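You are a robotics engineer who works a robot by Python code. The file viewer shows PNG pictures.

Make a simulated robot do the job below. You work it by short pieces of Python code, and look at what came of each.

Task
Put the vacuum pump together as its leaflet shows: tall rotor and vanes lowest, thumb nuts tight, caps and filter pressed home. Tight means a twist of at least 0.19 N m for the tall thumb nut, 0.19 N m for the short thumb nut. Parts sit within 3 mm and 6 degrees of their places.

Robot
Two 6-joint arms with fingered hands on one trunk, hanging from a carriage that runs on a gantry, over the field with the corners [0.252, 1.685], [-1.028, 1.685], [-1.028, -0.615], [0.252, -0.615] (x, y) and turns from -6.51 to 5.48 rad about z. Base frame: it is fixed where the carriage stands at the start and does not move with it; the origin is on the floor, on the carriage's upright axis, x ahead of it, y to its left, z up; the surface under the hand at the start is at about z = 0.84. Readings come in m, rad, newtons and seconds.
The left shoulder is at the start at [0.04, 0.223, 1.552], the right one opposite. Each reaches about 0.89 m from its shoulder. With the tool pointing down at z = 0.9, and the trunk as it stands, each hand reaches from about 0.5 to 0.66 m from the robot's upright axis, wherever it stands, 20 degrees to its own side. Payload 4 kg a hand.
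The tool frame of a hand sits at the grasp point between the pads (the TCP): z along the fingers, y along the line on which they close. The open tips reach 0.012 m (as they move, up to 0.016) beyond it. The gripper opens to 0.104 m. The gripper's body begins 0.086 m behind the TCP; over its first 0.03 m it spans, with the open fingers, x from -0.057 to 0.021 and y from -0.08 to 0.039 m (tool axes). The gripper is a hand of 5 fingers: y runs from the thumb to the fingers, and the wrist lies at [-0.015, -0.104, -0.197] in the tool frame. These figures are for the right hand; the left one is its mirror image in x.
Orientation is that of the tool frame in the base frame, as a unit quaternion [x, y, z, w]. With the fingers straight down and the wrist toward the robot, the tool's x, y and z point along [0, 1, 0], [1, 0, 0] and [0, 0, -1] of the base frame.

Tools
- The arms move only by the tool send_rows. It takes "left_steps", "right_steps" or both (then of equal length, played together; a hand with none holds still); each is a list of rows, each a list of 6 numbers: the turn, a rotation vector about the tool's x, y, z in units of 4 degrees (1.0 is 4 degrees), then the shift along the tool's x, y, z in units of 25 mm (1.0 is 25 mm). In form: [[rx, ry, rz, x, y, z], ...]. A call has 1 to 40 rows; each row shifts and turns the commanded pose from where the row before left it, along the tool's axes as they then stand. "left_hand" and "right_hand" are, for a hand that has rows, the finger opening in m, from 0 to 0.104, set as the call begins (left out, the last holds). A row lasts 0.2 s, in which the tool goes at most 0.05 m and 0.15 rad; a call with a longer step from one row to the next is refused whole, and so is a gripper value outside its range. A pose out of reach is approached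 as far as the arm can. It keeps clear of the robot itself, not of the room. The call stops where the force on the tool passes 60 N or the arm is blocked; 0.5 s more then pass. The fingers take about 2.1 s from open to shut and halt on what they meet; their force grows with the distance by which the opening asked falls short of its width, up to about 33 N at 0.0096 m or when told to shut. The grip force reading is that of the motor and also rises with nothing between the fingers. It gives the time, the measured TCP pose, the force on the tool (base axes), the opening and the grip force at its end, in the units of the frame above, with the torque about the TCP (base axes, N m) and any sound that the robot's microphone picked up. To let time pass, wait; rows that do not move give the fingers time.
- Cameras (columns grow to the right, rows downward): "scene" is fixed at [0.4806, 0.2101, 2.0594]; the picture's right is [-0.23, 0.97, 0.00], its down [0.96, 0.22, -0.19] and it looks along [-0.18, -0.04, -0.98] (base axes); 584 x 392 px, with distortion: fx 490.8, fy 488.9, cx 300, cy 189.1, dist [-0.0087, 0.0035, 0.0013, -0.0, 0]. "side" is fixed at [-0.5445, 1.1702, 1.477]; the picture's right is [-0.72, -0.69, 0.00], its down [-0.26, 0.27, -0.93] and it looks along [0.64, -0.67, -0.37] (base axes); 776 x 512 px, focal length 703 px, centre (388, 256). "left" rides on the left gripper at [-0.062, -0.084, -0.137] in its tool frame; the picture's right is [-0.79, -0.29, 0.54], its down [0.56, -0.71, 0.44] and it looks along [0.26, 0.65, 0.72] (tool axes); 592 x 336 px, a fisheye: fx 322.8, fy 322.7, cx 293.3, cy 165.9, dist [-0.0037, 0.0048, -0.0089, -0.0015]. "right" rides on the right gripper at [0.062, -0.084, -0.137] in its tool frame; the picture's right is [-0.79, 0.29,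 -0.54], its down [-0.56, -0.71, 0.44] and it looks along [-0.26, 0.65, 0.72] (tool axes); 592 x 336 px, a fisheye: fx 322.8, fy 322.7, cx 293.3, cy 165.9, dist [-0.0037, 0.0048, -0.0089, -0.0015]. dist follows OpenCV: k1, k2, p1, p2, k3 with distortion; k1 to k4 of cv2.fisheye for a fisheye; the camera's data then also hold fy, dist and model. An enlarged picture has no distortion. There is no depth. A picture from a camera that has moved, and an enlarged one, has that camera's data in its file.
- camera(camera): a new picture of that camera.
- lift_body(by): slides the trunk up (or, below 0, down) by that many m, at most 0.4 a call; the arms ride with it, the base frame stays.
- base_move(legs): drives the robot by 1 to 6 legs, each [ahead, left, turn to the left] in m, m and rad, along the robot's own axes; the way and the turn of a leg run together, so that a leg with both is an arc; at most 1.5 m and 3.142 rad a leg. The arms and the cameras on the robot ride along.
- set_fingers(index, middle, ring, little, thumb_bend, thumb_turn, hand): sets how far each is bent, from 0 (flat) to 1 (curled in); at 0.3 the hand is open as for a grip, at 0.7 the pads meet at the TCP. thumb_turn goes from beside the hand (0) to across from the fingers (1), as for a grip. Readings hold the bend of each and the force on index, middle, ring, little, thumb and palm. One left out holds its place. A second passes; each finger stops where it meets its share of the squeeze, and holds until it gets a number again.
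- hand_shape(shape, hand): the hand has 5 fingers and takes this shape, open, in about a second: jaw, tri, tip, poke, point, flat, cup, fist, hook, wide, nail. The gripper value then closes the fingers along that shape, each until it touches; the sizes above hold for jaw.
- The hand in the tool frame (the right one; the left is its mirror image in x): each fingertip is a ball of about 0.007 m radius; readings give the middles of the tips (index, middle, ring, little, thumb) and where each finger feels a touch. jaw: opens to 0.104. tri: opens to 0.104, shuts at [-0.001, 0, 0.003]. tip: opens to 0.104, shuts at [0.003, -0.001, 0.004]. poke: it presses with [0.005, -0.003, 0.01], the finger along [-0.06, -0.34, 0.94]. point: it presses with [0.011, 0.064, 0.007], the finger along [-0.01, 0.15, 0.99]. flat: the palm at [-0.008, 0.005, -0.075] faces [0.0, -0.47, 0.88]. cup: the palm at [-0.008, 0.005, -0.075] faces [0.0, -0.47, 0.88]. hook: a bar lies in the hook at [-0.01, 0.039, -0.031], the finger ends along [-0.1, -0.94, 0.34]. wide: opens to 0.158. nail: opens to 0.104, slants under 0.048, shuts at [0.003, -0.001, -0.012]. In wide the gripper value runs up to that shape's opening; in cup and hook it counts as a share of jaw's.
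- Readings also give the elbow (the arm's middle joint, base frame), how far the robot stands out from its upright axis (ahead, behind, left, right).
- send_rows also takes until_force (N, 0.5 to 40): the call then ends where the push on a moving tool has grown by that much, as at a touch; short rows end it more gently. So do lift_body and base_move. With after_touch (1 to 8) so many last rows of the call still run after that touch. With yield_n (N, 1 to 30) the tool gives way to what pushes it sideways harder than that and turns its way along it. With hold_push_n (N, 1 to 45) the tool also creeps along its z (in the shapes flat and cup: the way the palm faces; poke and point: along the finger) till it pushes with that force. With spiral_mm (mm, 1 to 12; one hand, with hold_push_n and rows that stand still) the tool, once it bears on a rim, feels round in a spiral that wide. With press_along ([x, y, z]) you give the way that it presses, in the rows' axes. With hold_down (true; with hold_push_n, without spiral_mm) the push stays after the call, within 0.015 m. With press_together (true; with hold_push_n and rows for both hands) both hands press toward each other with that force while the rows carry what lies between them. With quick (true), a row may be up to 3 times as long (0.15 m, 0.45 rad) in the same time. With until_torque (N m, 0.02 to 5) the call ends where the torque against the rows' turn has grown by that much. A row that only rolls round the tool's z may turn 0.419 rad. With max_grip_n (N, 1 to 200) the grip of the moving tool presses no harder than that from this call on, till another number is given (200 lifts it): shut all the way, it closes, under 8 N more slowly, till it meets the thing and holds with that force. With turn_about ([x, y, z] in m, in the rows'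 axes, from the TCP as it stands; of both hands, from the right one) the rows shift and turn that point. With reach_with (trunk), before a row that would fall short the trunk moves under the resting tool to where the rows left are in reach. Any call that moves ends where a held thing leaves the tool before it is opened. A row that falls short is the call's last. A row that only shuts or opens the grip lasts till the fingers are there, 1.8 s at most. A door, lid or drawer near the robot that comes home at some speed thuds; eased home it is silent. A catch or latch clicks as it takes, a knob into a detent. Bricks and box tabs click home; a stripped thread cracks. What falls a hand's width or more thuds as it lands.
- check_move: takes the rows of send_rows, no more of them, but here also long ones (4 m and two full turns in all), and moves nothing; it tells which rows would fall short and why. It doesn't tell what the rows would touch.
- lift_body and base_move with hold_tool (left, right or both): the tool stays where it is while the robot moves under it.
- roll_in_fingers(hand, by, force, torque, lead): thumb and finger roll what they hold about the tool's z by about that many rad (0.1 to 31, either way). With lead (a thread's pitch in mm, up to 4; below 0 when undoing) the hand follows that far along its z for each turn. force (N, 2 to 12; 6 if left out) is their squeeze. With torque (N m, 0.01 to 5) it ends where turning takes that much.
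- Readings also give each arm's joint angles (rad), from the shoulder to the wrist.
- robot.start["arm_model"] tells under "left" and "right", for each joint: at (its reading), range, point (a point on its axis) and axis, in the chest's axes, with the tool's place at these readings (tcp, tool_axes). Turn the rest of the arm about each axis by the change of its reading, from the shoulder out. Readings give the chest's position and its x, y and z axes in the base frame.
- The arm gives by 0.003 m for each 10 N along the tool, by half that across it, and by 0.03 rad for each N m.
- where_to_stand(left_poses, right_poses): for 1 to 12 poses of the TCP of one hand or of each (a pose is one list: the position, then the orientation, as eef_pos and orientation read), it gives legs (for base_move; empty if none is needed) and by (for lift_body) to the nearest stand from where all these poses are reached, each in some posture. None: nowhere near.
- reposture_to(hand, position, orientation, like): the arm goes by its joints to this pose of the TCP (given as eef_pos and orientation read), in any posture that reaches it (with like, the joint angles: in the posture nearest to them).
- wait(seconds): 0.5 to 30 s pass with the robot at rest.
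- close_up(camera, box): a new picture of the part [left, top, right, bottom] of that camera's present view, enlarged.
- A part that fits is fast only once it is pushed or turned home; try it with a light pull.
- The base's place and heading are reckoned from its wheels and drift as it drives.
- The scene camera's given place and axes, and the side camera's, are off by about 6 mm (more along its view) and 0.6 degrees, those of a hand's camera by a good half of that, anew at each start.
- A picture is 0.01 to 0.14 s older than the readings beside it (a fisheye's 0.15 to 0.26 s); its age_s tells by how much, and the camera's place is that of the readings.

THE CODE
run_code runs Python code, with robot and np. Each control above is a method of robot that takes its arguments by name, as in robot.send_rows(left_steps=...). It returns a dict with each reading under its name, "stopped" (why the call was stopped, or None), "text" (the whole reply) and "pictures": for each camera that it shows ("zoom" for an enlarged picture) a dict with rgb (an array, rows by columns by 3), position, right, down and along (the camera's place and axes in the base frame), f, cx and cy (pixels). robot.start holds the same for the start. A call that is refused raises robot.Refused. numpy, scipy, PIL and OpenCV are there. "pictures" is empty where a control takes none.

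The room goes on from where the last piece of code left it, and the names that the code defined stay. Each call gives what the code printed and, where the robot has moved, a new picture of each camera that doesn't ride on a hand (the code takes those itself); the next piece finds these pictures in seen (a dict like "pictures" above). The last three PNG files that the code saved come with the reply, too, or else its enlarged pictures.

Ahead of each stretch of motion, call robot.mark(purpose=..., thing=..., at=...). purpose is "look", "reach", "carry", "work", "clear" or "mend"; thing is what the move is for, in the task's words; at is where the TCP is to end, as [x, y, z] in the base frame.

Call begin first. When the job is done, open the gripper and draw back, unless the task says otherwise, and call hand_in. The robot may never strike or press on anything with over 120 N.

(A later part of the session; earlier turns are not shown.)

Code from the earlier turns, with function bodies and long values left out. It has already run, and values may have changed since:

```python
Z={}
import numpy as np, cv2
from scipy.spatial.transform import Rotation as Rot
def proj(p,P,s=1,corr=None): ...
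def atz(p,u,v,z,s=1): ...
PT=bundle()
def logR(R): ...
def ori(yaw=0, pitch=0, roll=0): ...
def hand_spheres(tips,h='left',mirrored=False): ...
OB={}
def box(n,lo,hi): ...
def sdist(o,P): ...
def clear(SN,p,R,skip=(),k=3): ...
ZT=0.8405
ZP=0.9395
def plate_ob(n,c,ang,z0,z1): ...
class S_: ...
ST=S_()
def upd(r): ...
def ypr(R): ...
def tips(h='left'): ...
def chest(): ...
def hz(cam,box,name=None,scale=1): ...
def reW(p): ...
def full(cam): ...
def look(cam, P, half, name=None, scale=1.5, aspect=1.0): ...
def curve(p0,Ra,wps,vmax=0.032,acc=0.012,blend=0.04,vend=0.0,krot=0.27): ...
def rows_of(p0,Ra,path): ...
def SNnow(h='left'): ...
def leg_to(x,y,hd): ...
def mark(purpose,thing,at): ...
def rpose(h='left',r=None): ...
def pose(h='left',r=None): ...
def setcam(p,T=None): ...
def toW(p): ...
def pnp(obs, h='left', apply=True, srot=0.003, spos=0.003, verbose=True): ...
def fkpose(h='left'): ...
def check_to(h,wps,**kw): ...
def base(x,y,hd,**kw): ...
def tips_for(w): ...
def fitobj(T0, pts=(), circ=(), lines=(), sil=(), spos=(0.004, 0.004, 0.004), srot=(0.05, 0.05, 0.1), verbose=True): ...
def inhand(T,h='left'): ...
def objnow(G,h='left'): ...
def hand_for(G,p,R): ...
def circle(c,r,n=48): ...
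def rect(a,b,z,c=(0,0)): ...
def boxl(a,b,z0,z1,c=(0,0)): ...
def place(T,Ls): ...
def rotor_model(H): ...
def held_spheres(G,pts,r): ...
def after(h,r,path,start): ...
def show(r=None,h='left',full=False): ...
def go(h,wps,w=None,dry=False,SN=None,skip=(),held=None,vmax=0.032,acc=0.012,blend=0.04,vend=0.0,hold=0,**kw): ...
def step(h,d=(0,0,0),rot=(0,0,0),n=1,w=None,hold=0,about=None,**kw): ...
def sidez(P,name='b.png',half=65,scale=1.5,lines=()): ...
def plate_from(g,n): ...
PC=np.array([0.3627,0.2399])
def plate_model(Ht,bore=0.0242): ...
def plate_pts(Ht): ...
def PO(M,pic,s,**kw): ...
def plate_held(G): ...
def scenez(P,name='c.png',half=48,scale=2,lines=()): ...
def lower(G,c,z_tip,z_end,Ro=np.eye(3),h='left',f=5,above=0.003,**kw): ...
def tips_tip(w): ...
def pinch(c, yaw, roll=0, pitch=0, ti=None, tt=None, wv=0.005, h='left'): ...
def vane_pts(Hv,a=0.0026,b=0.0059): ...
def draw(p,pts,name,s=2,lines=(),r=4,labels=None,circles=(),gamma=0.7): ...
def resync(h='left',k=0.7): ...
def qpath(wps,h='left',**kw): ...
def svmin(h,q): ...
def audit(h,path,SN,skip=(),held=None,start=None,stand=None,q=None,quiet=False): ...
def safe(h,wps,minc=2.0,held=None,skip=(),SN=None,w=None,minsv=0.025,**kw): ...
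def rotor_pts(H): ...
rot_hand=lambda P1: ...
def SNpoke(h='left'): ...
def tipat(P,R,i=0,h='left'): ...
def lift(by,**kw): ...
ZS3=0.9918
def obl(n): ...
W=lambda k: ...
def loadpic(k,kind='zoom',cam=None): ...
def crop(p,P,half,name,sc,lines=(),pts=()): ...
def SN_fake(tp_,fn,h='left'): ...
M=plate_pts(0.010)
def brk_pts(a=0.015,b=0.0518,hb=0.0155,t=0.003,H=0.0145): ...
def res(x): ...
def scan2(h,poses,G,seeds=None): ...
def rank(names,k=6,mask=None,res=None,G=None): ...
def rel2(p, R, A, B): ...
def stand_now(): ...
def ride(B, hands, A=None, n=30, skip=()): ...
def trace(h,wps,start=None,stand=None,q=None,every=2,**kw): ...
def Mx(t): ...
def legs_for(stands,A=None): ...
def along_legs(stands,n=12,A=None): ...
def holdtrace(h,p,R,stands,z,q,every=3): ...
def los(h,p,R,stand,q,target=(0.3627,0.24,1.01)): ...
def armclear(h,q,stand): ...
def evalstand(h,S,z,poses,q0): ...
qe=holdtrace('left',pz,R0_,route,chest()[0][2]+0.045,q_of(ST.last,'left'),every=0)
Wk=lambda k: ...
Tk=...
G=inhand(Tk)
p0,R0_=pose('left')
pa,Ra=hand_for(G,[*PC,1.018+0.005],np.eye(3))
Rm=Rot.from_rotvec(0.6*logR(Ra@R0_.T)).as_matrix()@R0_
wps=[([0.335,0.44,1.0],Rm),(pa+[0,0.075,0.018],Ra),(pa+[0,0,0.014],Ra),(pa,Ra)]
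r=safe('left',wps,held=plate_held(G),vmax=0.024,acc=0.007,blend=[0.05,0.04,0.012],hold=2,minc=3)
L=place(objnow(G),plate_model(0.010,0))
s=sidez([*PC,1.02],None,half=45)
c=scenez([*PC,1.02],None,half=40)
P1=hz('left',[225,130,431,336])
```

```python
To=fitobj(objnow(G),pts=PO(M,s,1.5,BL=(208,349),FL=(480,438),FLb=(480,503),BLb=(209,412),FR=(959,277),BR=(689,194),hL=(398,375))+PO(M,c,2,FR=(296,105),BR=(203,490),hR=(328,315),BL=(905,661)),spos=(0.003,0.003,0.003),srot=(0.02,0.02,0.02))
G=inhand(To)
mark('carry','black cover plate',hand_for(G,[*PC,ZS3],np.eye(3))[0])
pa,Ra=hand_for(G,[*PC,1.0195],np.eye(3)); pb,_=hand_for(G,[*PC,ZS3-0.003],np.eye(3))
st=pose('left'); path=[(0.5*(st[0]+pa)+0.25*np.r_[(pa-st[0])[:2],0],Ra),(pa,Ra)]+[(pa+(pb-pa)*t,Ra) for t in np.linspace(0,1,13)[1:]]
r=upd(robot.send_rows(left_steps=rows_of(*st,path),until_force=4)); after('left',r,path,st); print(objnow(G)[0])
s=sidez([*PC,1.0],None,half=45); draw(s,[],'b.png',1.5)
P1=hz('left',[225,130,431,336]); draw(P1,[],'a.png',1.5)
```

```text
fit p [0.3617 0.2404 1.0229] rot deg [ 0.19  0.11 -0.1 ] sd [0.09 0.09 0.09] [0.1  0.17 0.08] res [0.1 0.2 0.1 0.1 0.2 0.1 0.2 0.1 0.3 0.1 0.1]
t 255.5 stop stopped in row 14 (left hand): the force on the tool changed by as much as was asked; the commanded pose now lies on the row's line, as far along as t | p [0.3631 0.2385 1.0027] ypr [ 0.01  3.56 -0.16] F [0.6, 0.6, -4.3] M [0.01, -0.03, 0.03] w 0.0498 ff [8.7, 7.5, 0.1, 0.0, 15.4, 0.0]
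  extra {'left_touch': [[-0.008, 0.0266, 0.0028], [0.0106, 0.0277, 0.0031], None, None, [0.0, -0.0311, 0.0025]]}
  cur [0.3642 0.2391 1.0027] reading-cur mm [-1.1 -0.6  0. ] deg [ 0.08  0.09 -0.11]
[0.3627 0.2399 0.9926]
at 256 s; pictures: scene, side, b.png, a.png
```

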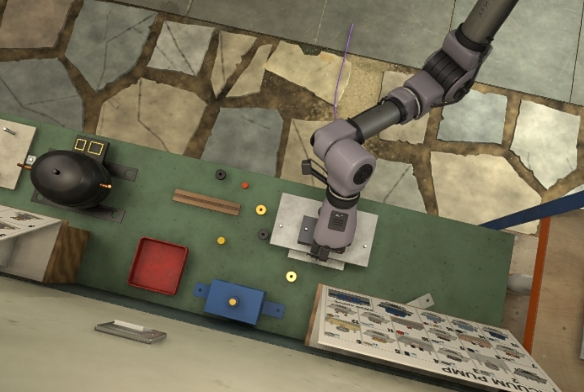

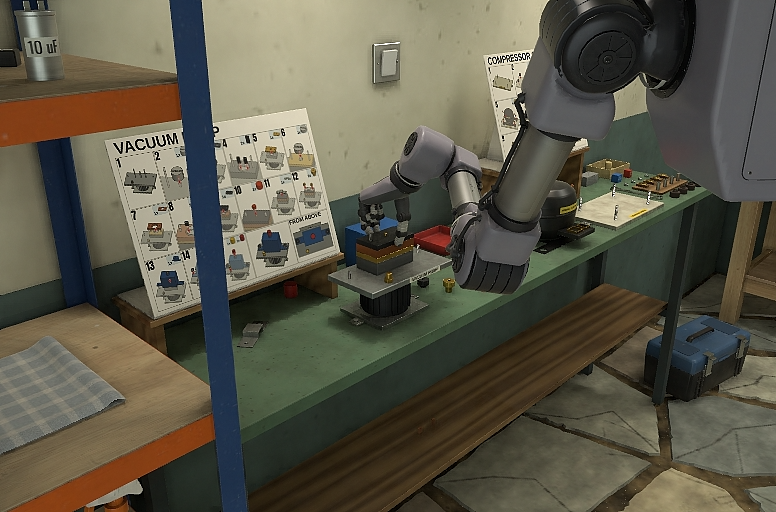

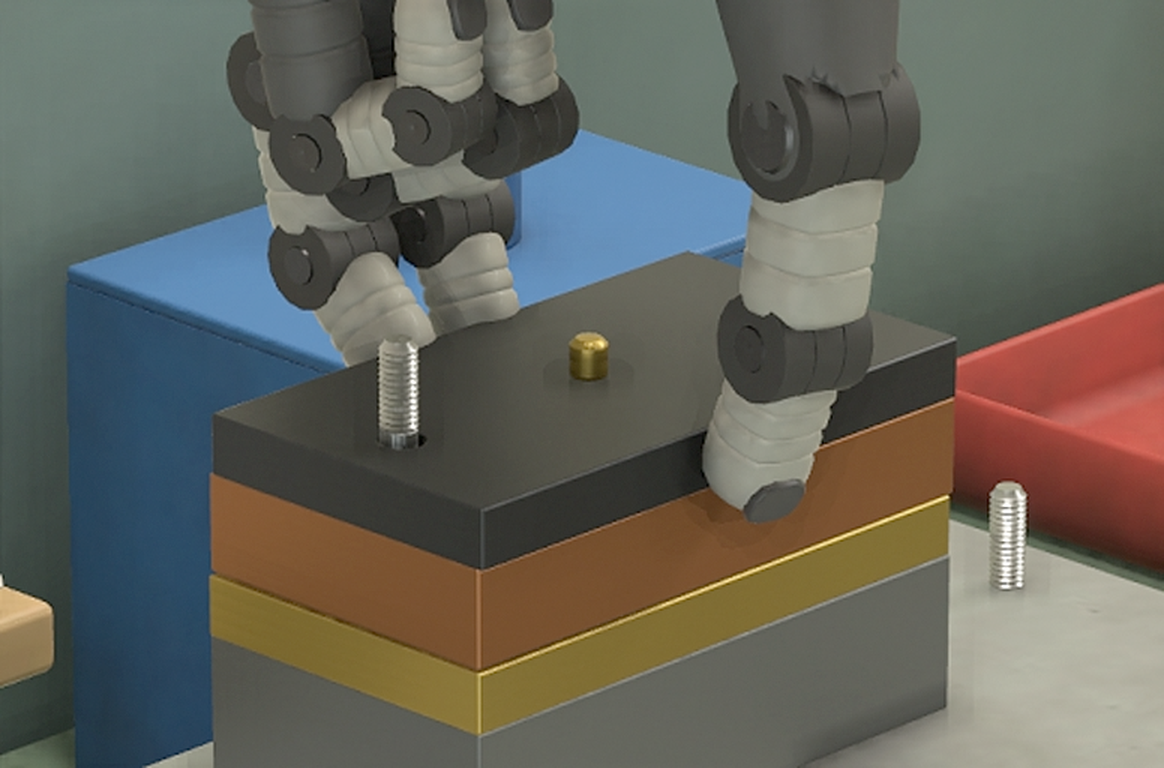

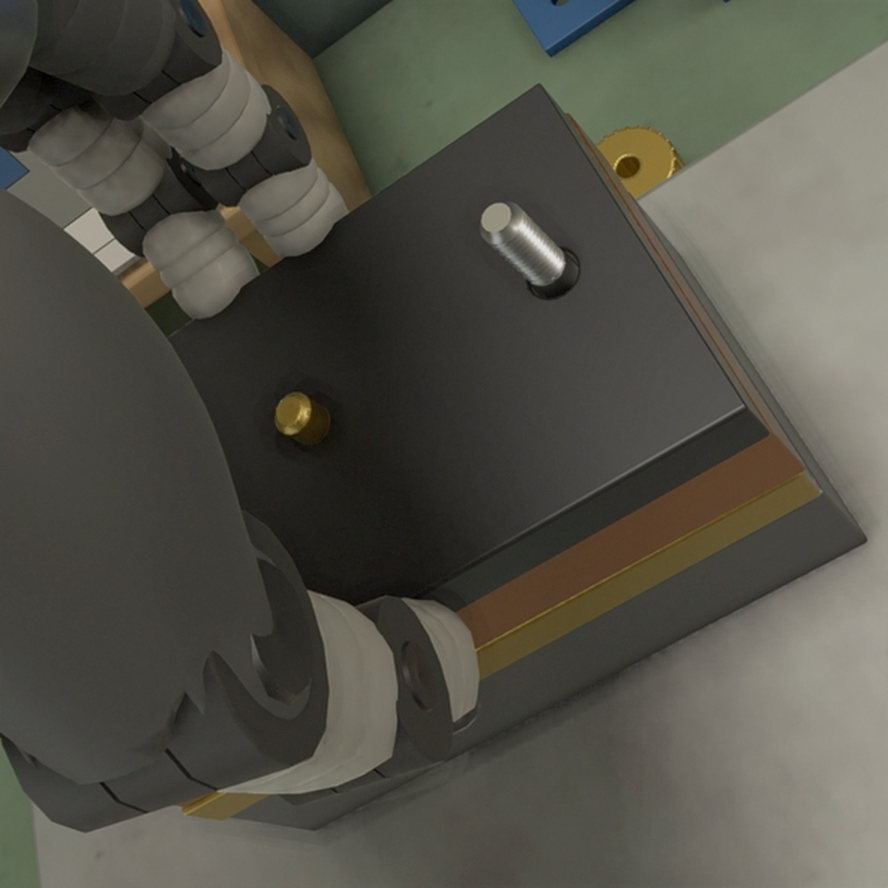

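```python
ZS4=ZS3+0.010
p0,R0_=pose('left')
mark('clear','black cover plate',p0+[0,0,0.045])
r=step('left',d=(0,0,-0.001),w=0.07,max_grip_n=200,hold=1)
box('stack',[0.3342,0.188,ZP],[0.3916,0.2917,ZS4])
s=sidez([*PC,1.0],None,half=45); draw(s,[],'b.png',1.5)
c=scenez(PT['vcap'],None,half=24); draw(c,[PT['vcap']],'c.png',2)
q=crop(loadpic('303',cam='side'),PT['vcap'],100,'a.png',4) if False else None
sv_=sidez(PT['vcap'],None,half=20); draw(sv_,[PT['vcap']],'a.png',1.5)
print([ (k) for k in Z.keys()] if 'Z' in globals() else None)
```

```text
t 256.4 stop  | p [0.363  0.2394 1.0024] ypr [ 0.01  3.48 -0.24] F [0.3, -0.4, -0.2] M [0.03, 0.02, -0.05] w 0.0574 ff [0.0, 0.0, 0.1, 0.1, 0.0, 0.0]
  cur [0.3642 0.2391 1.0017] reading-cur mm [-1.2  0.3  0.7] deg [-0.    0.17 -0.12]
['s1', 's2', 's3', 'c1', 'c2', 'c3', 'c4', 'c5', 'c6', 'c7', 'c8', 's4', 'l1', 'l2', 'r1', 's5', 's6', 'l3', 'hs', 'hs2', 'hc', 'l4', 'r4', 'hs3', 't', 't2', 't3', 'l5', 'c9', 'c10', 'c11']
at 257 s; pictures: scene, side, b.png, c.png, a.png
```

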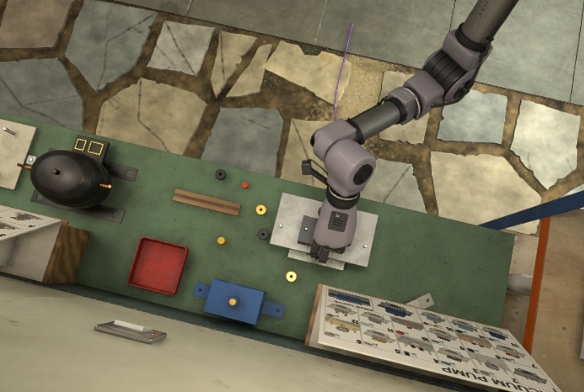

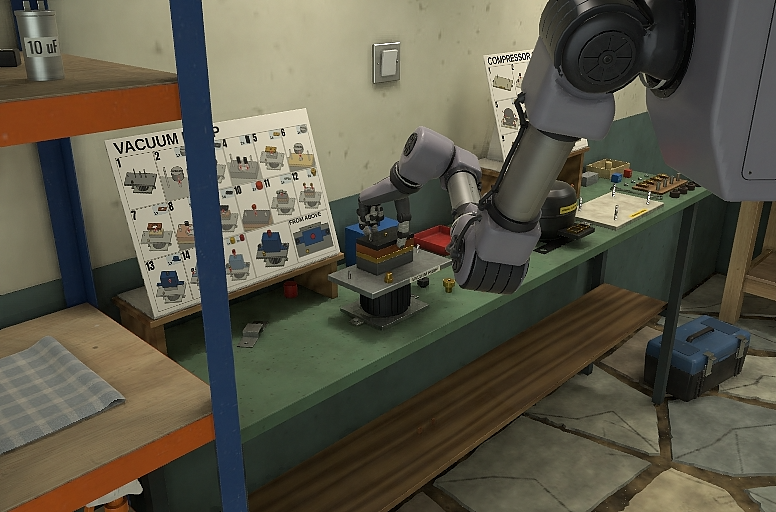

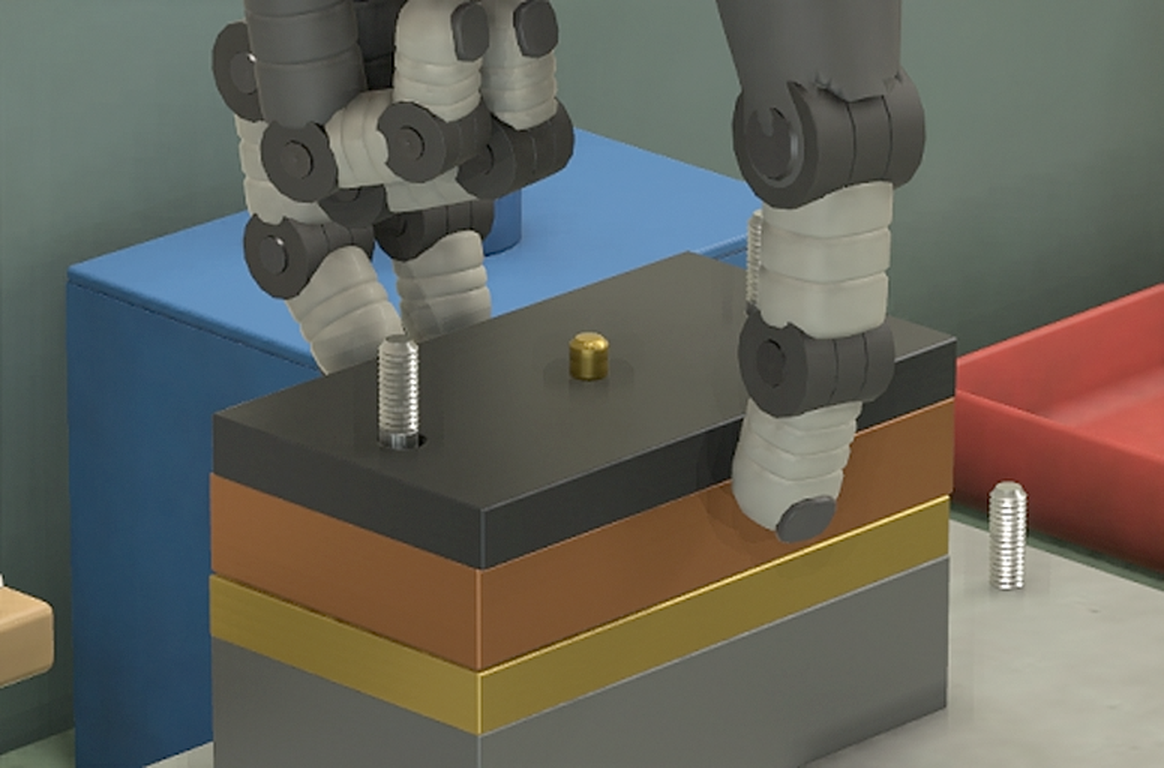

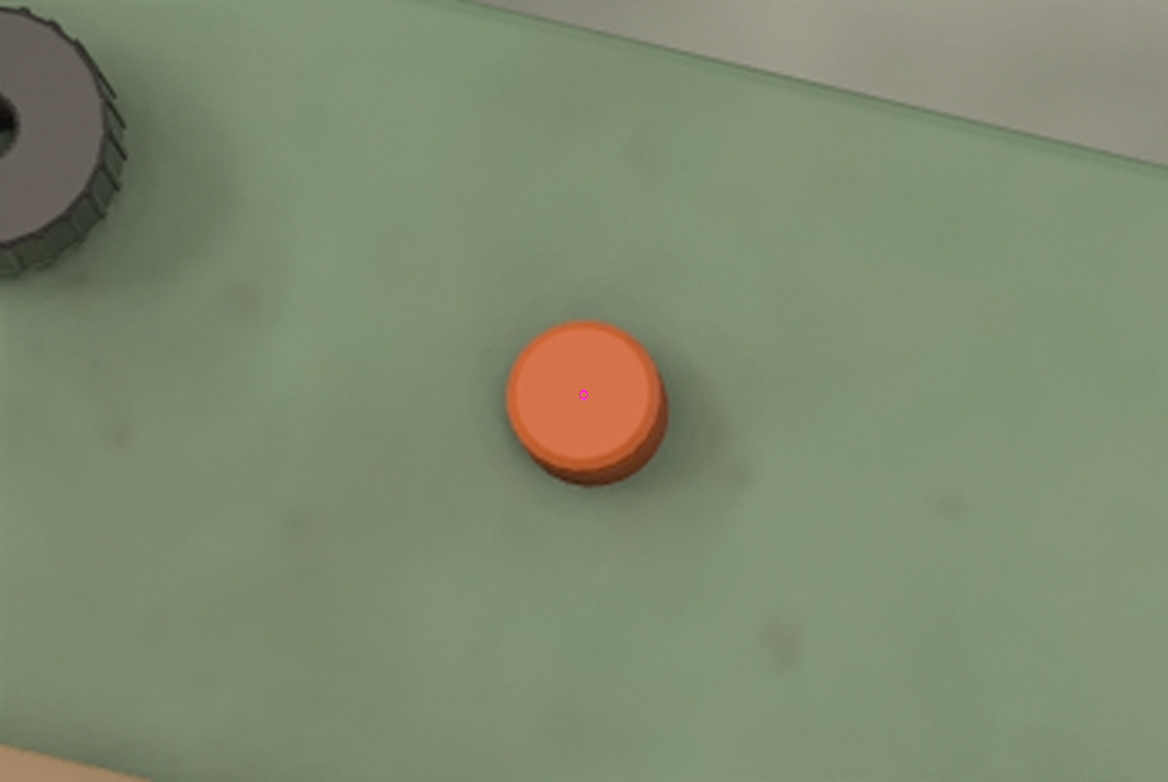

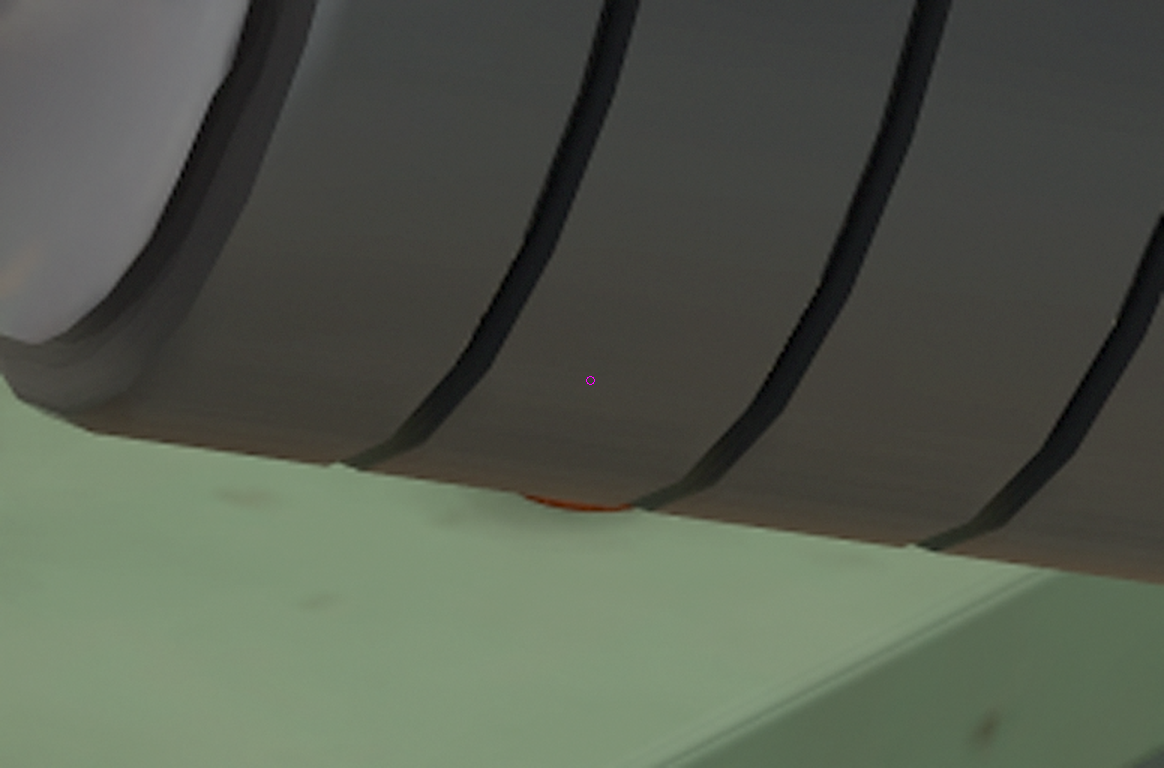

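```python
for k,p_ in Z.items():
    if p_.get('cam')=='side':
        u,v=proj(p_,PT['vcap']); H_,W_=p_['rgb'].shape[:2]
        if 0<u<W_ and 0<v<H_: print(k,round(p_['f']),u,v)
def cyl_lines(c,r,z0,z1): return [circle([c[0],c[1],z0],r),circle([c[0],c[1],z1],r)]
best_=max([k for k,p_ in Z.items() if p_.get('cam')=='side' and 0<proj(p_,PT['vcap'])[0]<776 and 0<proj(p_,PT['vcap'])[1]<512],key=lambda k:Z[k]['f'])
Ls=cyl_lines(PT['vcap'],0.008,ZT,0.8495)
q=crop(Z[best_],PT['vcap'],50,'a.png',8,Ls); draw(Z[best_],[],'b.png',1.5)
# nipple on the black plate
nb=[atz(s,588,339,z,1.5) for z in (ZS4+0.006,ZS4+0.0065,ZS4+0.007)]; print(nb, atz(s,588,373,ZS4,1.5))
```

```text
s2 4187 473.45310084348336 308.5686163250024
s4 4187 265.0531008434833 457.46861632500236
[array([0.3616, 0.2404, 1.0078]), array([0.3607, 0.2414, 1.0083]), array([0.3597, 0.2424, 1.0088])] [0.3626 0.2395 1.0018]
at 257 s; pictures: a.png, b.png
```

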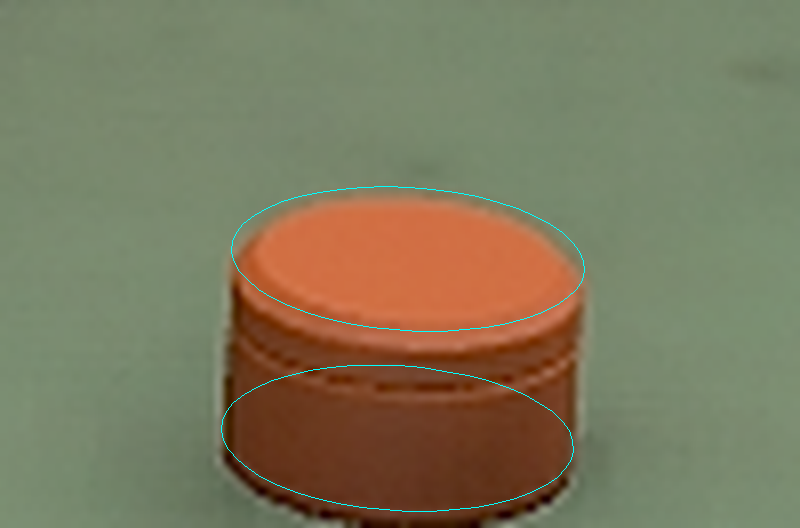

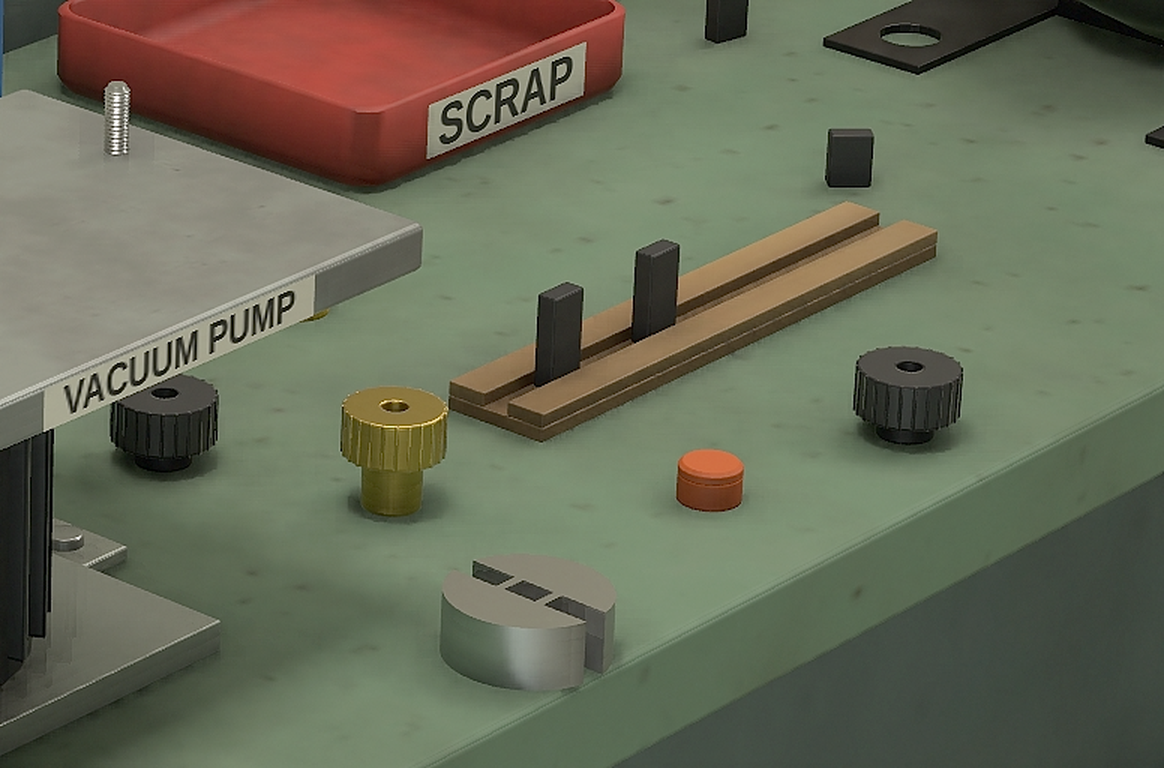

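```python
NIP=np.array([0.3626,0.2395]); A=stand_now(); zc=chest()[0][2]; print(A,zc)
for hd in (-54,-58,-62,-66):
    for dx in (0,0.03):
        S=(A[0]+dx,A[1]-dx,hd); Pv={}
        for yw in (-40,-20,0): Pv['V%d'%yw]=(np.array([0.2733,0.0225,0.845]),ori(yw,0,0))
        Pv['Vh']=(np.array([0.31,0.08,1.04]),ori(-15,0,0))
        for yw in (-20,0): Pv['N%d'%yw]=(np.array([0.3627,0.24,1.005]),ori(yw,0,0))
        Pv['Nh']=(np.array([0.3627,0.24,1.045]),ori(0,0,0))
        o,cl=evalstand('left',S,zc,Pv,np.array([0.4,0.1,1.3,-0.4,-1.2,0.7])); print(np.round(S,2),{k:float(v) for k,v in o.items()},cl[:2],los('left',*Pv['N0'],(np.array([S[0],S[1],zc]),np.radians(hd)),qe))
```

```text
(np.float64(-0.3431), np.float64(0.3236), np.float64(-43.84127589217483)) 1.4196
[ -0.34   0.32 -54.  ] {'V-40': 0.73, 'V-20': 0.55, 'V0': 0.42, 'Vh': 1.01, 'N-20': 1.5, 'N0': 1.5, 'Nh': 1.5} (83.2, 'plate') 0.07
[ -0.31   0.29 -54.  ] {'V-40': 0.7, 'V-20': 0.5, 'V0': 0.36, 'Vh': 1.02, 'N-20': 1.33, 'N0': 1.5, 'Nh': 1.29} (83.2, 'plate') 0.043
[ -0.34   0.32 -58.  ] {'V-40': 0.96, 'V-20': 0.76, 'V0': 0.62, 'Vh': 1.38, 'N-20': 1.31, 'N0': 1.5, 'Nh': 1.28} (83.2, 'plate') 0.032
[ -0.31   0.29 -58.  ] {'V-40': 0.94, 'V-20': 0.72, 'V0': 0.56, 'Vh': 1.41, 'N-20': 0.76, 'N0': 1.19, 'Nh': 0.78} (79.6, 'rack') 0.026
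[ -0.34   0.32 -62.  ] {'V-40': 1.2, 'V-20': 0.99, 'V0': 0.83, 'Vh': 1.5, 'N-20': 0.7, 'N0': 1.15, 'Nh': 0.71} (82.0, 'rack') 0.045
[ -0.31   0.29 -62.  ] {'V-40': 1.19, 'V-20': 0.95, 'V0': 0.78, 'Vh': 1.43, 'N-20': -1.0, 'N0': 0.58, 'Nh': -1.0} (83.2, 'plate') 0.125
[ -0.34   0.32 -66.  ] {'V-40': 1.46, 'V-20': 1.23, 'V0': 1.06, 'Vh': 1.5, 'N-20': -1.0, 'N0': 0.42, 'Nh': -1.0} (83.2, 'plate') 0.149
[ -0.31   0.29 -66.  ] {'V-40': 1.44, 'V-20': 1.19, 'V0': 1.0, 'Vh': 1.43, 'N-20': -1.0, 'N0': -1.0, 'Nh': -1.0} (83.2, 'plate') 0.169
at 257 s; pictures: none, as the robot has not moved
```

```python
p0,R0_=pose('left')
mark('clear','black cover plate',p0+[0,0,0.042])
r=safe('left',[(p0+[0,0,0.042],R0_)],skip=['stack'],minc=3)
B=(A[0],A[1],-56.0)
ride(B,{'left':(*pose('left'),SNnow('left')),'right':(*pose('right'),SNnow('right'))})
vc=PT['vcap'][:2]
mark('reach','valve cap',[*vc,0.846])
pr,Rr=rel2(*pose('left'),stand_now(),B)
base(*B)
print(pr,pose('left')[0])
r=upd(robot.hand_shape(shape='nail',hand='left')); show(r,'left',True)
RV=ori(-22,0,0)
wps=[(np.r_[vc+[0.008,0.01],0.95],RV),(np.r_[vc,0.868],RV)]
r=safe('left',wps,w=0.028,SN=hand_spheres(tips_tip(0.06),'left'),hold=3,minc=5); show(r,'left',True)
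P1=hz('left',[225,130,431,336]); p,R=pose('left'); tp=tips('left')@R.T+p; print(tp[[0,4]])
Ls=cyl_lines(PT['vcap'],0.008,ZT,0.849)
draw(P1,[tp[0],tp[4],PT['nutS1'],PT['rkFL']],'a.png',1.5,lines=Ls)
s=sidez(PT['vcap']+[0,0,0.015],None,half=33); draw(s,[tp[0],tp[4]],'b.png',1.5,lines=Ls)
```

```text
rows 4 ik err 0.0000 margin 0.38 dq 0.04 sv 0.137@3 clear [(20.9, 'studL', 'r1', 0), (25.5, 'shaft', 'iT', 0), (37.2, 'studR', 'iT', 0), (51.3, 'plate', 'tT', 0)] arm (163.1, 'studL', 'arm')
t 257.8 stop  | p [0.3633 0.2396 1.0437] ypr [ 0.16  3.48 -0.09] F [-0.3, 0.2, 0.2] M [-0.01, 0.0, 0.03] w 0.068 ff [0.0, 0.1, 0.0, 0.0, 0.0, 0.0]
  cur [0.3642 0.2391 1.0437] reading-cur mm [-0.9  0.5 -0. ] deg [0.16 0.17 0.05]
left [(29.7, 'stack', 'tT'), (34.2, 'studR', 'mT'), (86.1, 'sstudR', 'mT')] mid [0.351 0.162 1.044] end [0.33  0.092 1.044] [-12.    3.7  -0.2]
right [(549.0, 'table', 'iT'), (565.8, 'nutS1', 'iT'), (679.3, 'rack', 'arm')] mid [-0.4   -0.093  0.985] end [-0.442 -0.085  0.985] [-55.9   0.    0.1]
t 259.1 stop  | p [0.3296 0.0909 1.0438] ypr [-12.17   3.54  -0.36] F [1.2, 0.2, -0.6] M [-0.01, 0.0, 0.0] w 0.068 ff [0.1, 0.0, 0.0, 0.1, 0.0, 0.0]
  chest (array([-0.343 ,  0.3237,  1.4196]), np.float64(-0.9767752131959585))
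[0.3305 0.092  1.0437] [0.3296 0.0909 1.0438]
t 260.0 stop  | p [0.3294 0.0907 1.0437] ypr [-12.17   3.54  -0.36] F [0.0, -0.5, -0.2] M [0.0, -0.02, 0.0] w 0.0936 ff [0.0, 0.0, 0.0, 0.0, 0.0, 0.0]
  tips [[-0.0103, 0.0572, 0.0029], [0.0101, -0.0049, -0.0467], [0.0262, -0.0071, -0.0545], [0.042, -0.0097, -0.0618], [-0.0004, -0.0594, 0.0015]] bend [0.32, 0.92, 0.95, 0.96, 0.34, 0.98] q [0.36, 0.22, 0.0, 1.607, -0.25, -1.428, 0.714] chest [-0.3431, 0.3236, 1.4189]
rows 10 ik err 0.0000 margin 0.20 dq 0.09 sv 0.103@9 clear [(16.8, 'table', 'iT', 9), (19.0, 'vrack', 'iT', 9), (26.1, 'vcap', 'tT', 9), (40.7, 'nutT1', 'r1', 9)] arm (119.6, 'plate', 'arm')
t 263.0 stop  | p [0.2737 0.0219 0.8676] ypr [-21.92   0.03  -0.16] F [-0.2, -0.7, 1.1] M [-0.02, 0.02, -0.01] w 0.0275 ff [0.0, 0.1, 0.0, 0.0, 0.0, 0.0]
  extra {'left_mean force': [0.42, -0.2, -0.08]}
  cur [0.2733 0.0225 0.868 ] reading-cur mm [ 0.4 -0.6 -0.4] deg [-0.16  0.03  0.08]
t 263.0 stop  | p [0.2737 0.0219 0.8676] ypr [-21.92   0.03  -0.16] F [-0.2, -0.7, 1.1] M [-0.02, 0.02, -0.01] w 0.0275 ff [0.0, 0.1, 0.0, 0.0, 0.0, 0.0]
  tips [[-0.0078, 0.0209, -0.0129], [0.0104, -0.0045, -0.0473], [0.0262, -0.0071, -0.0545], [0.042, -0.0097, -0.0618], [-0.0002, -0.0222, -0.0127]] bend [0.71, 0.93, 0.95, 0.96, 0.5, 1.0] q [0.375, 0.031, 0.0, 1.059, -0.398, -0.918, 0.75] chest [-0.3431, 0.3236, 1.4189]
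  extra {'left_mean force': [0.42, -0.2, -0.08]}
[[0.2897 0.0074 0.8809]
 [0.2526 0.0306 0.8807]]
at 263 s; pictures: scene, side, a.png, b.png
```

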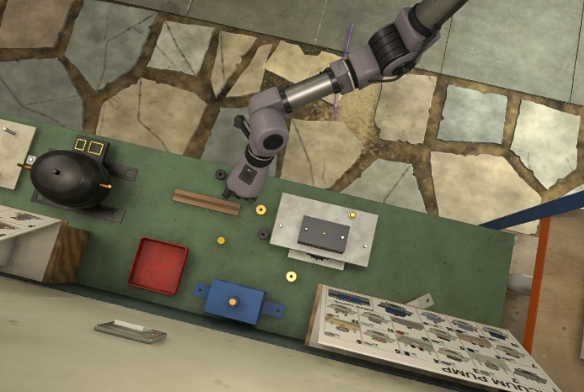

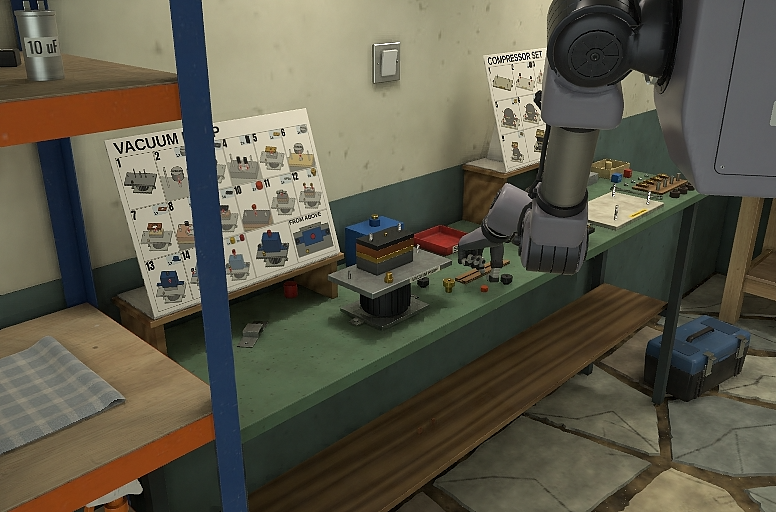

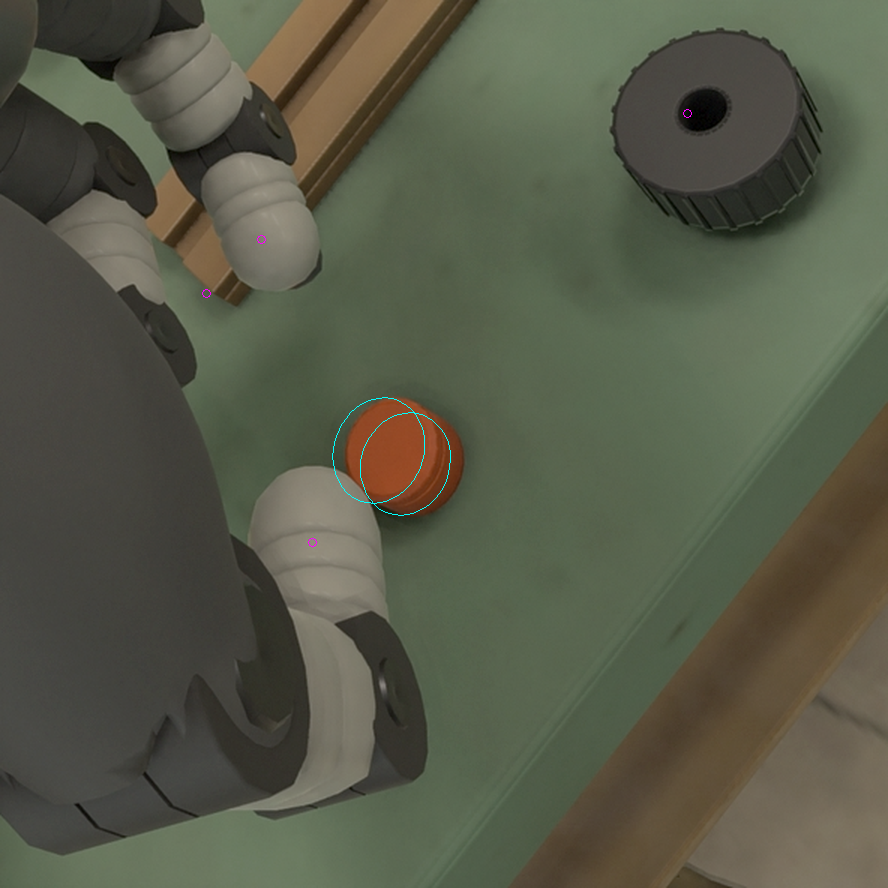

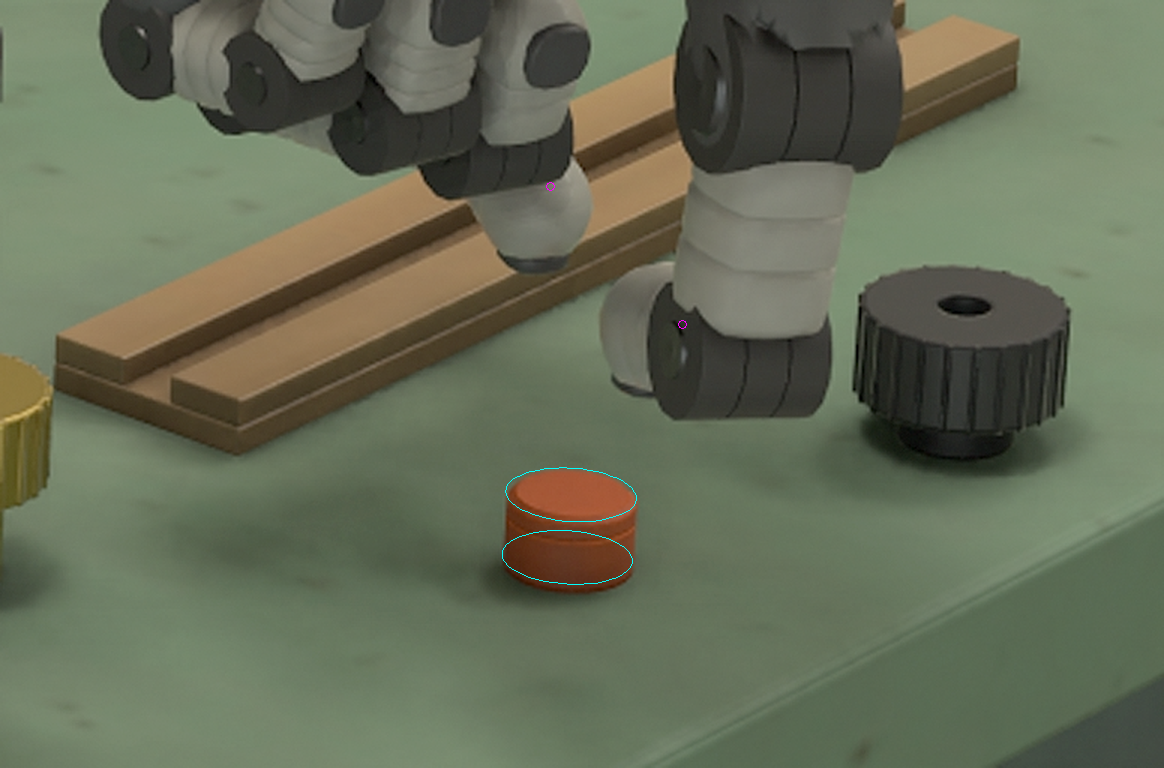

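```python
PT['vcapT']=np.r_[vc,0.849]
T=pnp([(P1,1.5,dict(nutS1=(705,110),rkFL=(219,295),vcapT=(391,451)))],spos=np.array([0.003,0.003,0.001]),srot=0.002)
p,R=pose('left'); tp=tips('left')@R.T+p; print(proj(s,tp[[0,4]],1.5))
mid=np.array([-0.0036,-0.0006,-0.0128])
pg=np.r_[vc,ZT+0.0088]-RV@mid; print(pg, clear(SNnow('left'),pg,RV,skip=['table','vcap']))
st=pose('left'); path=curve(*st,[(pg+[0,0,0.015],RV),(pg+[0,0,0.004],RV)],0.012,0.006,0.008,0.003)+[(pg+[0,0,0.004-0.0015*k],RV) for k in range(1,6)]
mark('reach','valve cap',pg)
r=upd(robot.send_rows(left_steps=rows_of(*st,path),until_force=3)); after('left',r,path,st)
P1=hz('left',[235,150,385,300]); draw(P1,[],'a.png',1.5,lines=Ls)
s=sidez(PT['vcap']+[0,0,0.005],None,half=25); draw(s,[],'b.png',1.5)
```

```text
pnp shift mm [1.93 1.37 0.24] deg [ 0.02 -0.04 -0.03] vs reading [1.5 2.  0.6] [ 0.18 -0.07 -0.11] [('nutS1', 0.25), ('rkFL', 0.38), ('vcapT', 0.18)]
[[531.6646 183.0781]
 [662.5366 321.8609]]
[0.2752 0.0256 0.8365] [(9.5, 'vrack', 'i1'), (11.7, 'nutT1', 'l1'), (41.2, 'nutS1', 'i2')]
t 265.8 stop stopped in row 9 (left hand): the force on the tool changed by as much as was asked; the commanded pose now lies on the row's line, as far along as th | p [0.2745 0.0247 0.8361] ypr [-21.92   0.13  -0.22] F [-1.0, -0.5, 1.2] M [-0.01, -0.01, -0.01] w 0.0277 ff [1.2, 0.1, 0.1, 0.1, 0.1, 0.1]
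  extra {'left_touch': [[-0.0105, 0.0158, -0.005], None, None, None, None]}
  cur [0.2752 0.0256 0.8361] reading-cur mm [-0.7 -0.9  0. ] deg [-0.25 -0.03  0.08]
at 266 s; pictures: scene, side, a.png, b.png
```

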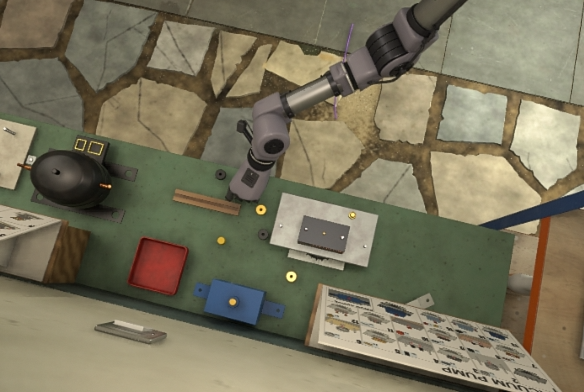

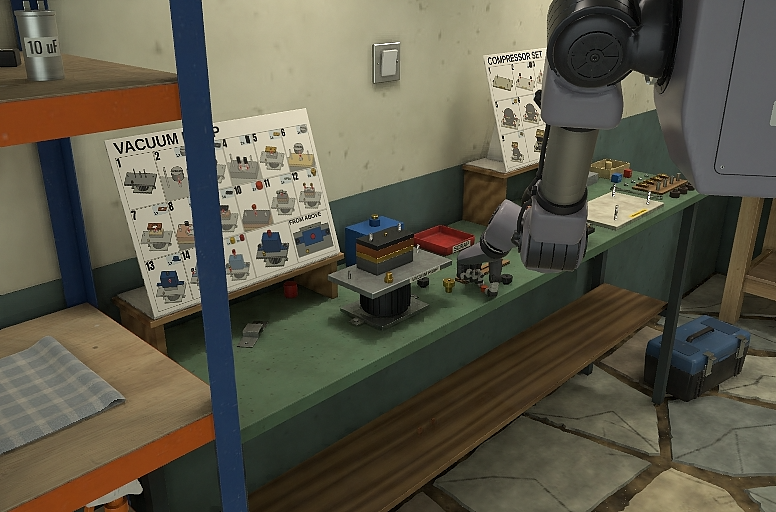

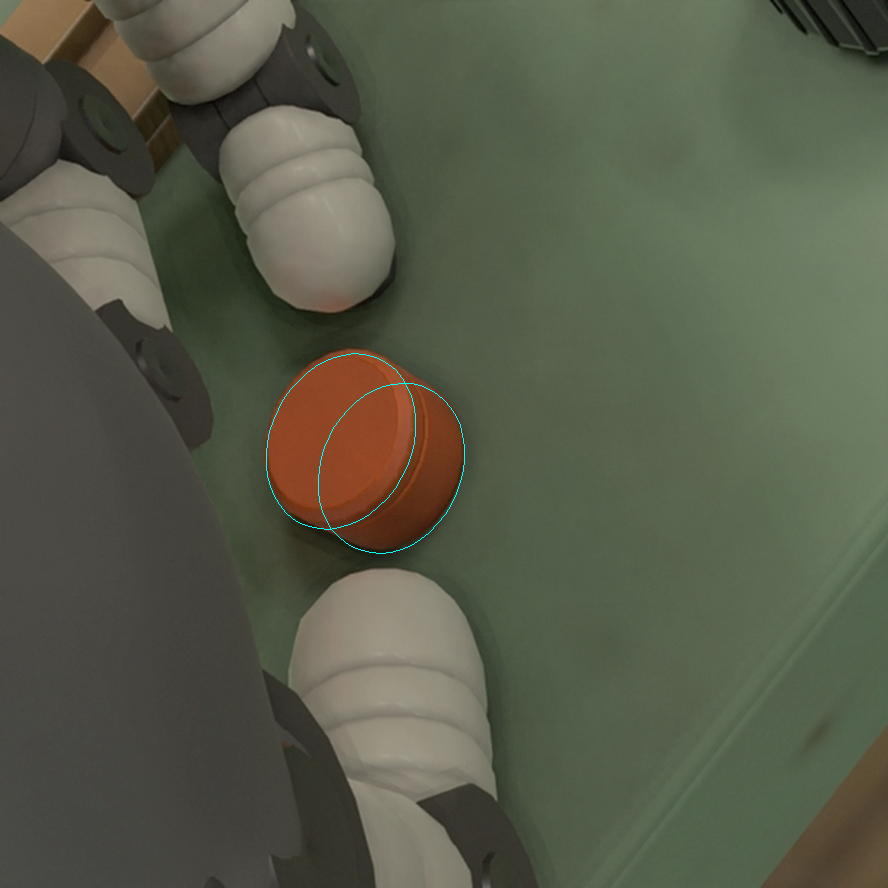

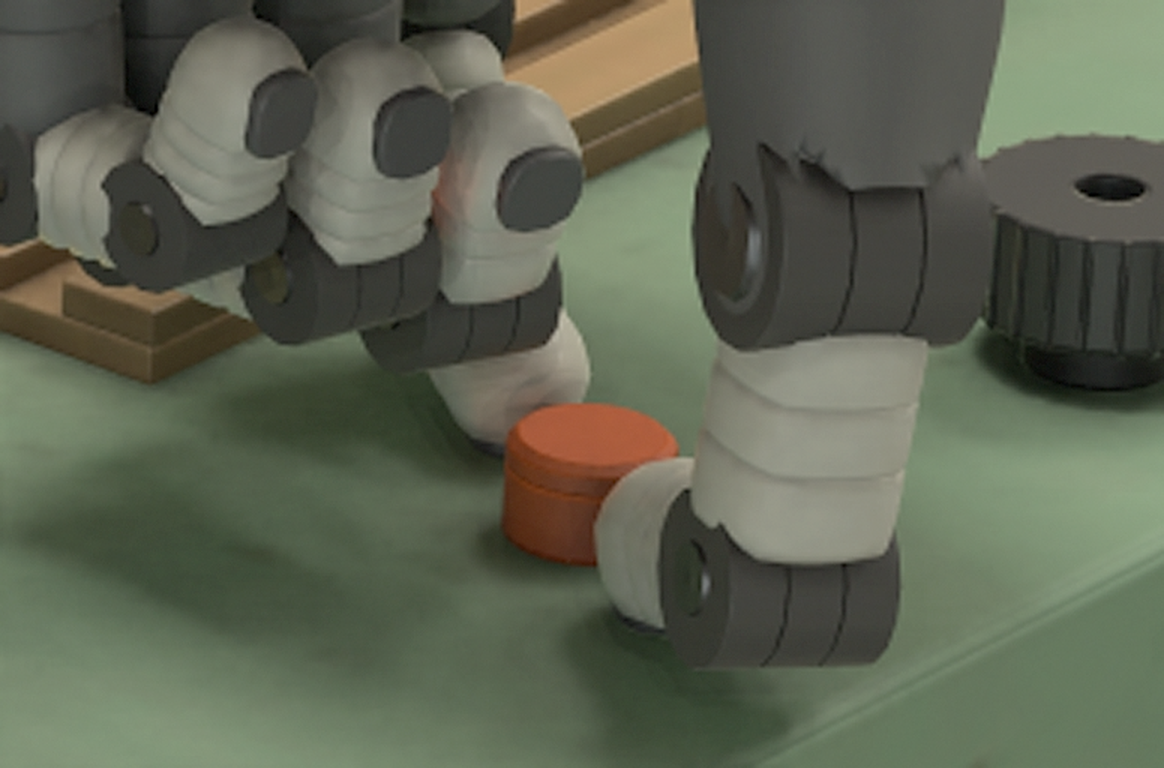

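```python
r=step('left',w=0.0,max_grip_n=5,hold_push_n=3,hold=3); show(r,'left',True)
P1=hz('left',[235,150,385,300]); draw(P1,[],'a.png',1.5,lines=Ls)
s=sidez(PT['vcap']+[0,0,0.005],None,half=25); draw(s,[],'b.png',1.5)
```

```text
t 268.0 stop  | p [0.275  0.0248 0.8358] ypr [-21.92   0.13  -0.22] F [-0.8, 0.1, 3.3] M [0.01, 0.01, 0.01] w 0.0107 ff [5.9, 0.0, 0.1, 0.1, 6.0, 0.1]
  extra {'left_mean force': [-0.98, 0.46, 3.73], 'left_touch': [[-0.0063, 0.0065, -0.011], None, None, None, [-0.0021, -0.0098, -0.0107]]}
  cur [0.2752 0.0256 0.8361] reading-cur mm [-0.2 -0.8 -0.3] deg [-0.25 -0.03  0.08]
t 268.0 stop  | p [0.275  0.0248 0.8358] ypr [-21.92   0.13  -0.22] F [-0.8, 0.1, 3.3] M [0.01, 0.01, 0.01] w 0.0107 ff [5.9, 0.0, 0.1, 0.1, 6.0, 0.1]
  tips [[-0.0071, 0.0103, -0.0127], [0.0097, -0.0038, -0.0575], [0.0261, -0.0059, -0.0636], [0.0419, -0.009, -0.069], [0.0002, -0.016, -0.0128]] bend [0.74, 0.99, 1.0, 1.0, 0.5, 1.0] q [0.396, 0.035, 0.0, 0.911, -0.44, -0.799, 0.819] chest [-0.343, 0.3235, 1.4189]
  extra {'left_mean force': [-0.98, 0.46, 3.73], 'left_touch': [[-0.0063, 0.0065, -0.011], None, None, None, [-0.0021, -0.0098, -0.0107]]}
at 268 s; pictures: scene, side, a.png, b.png
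```

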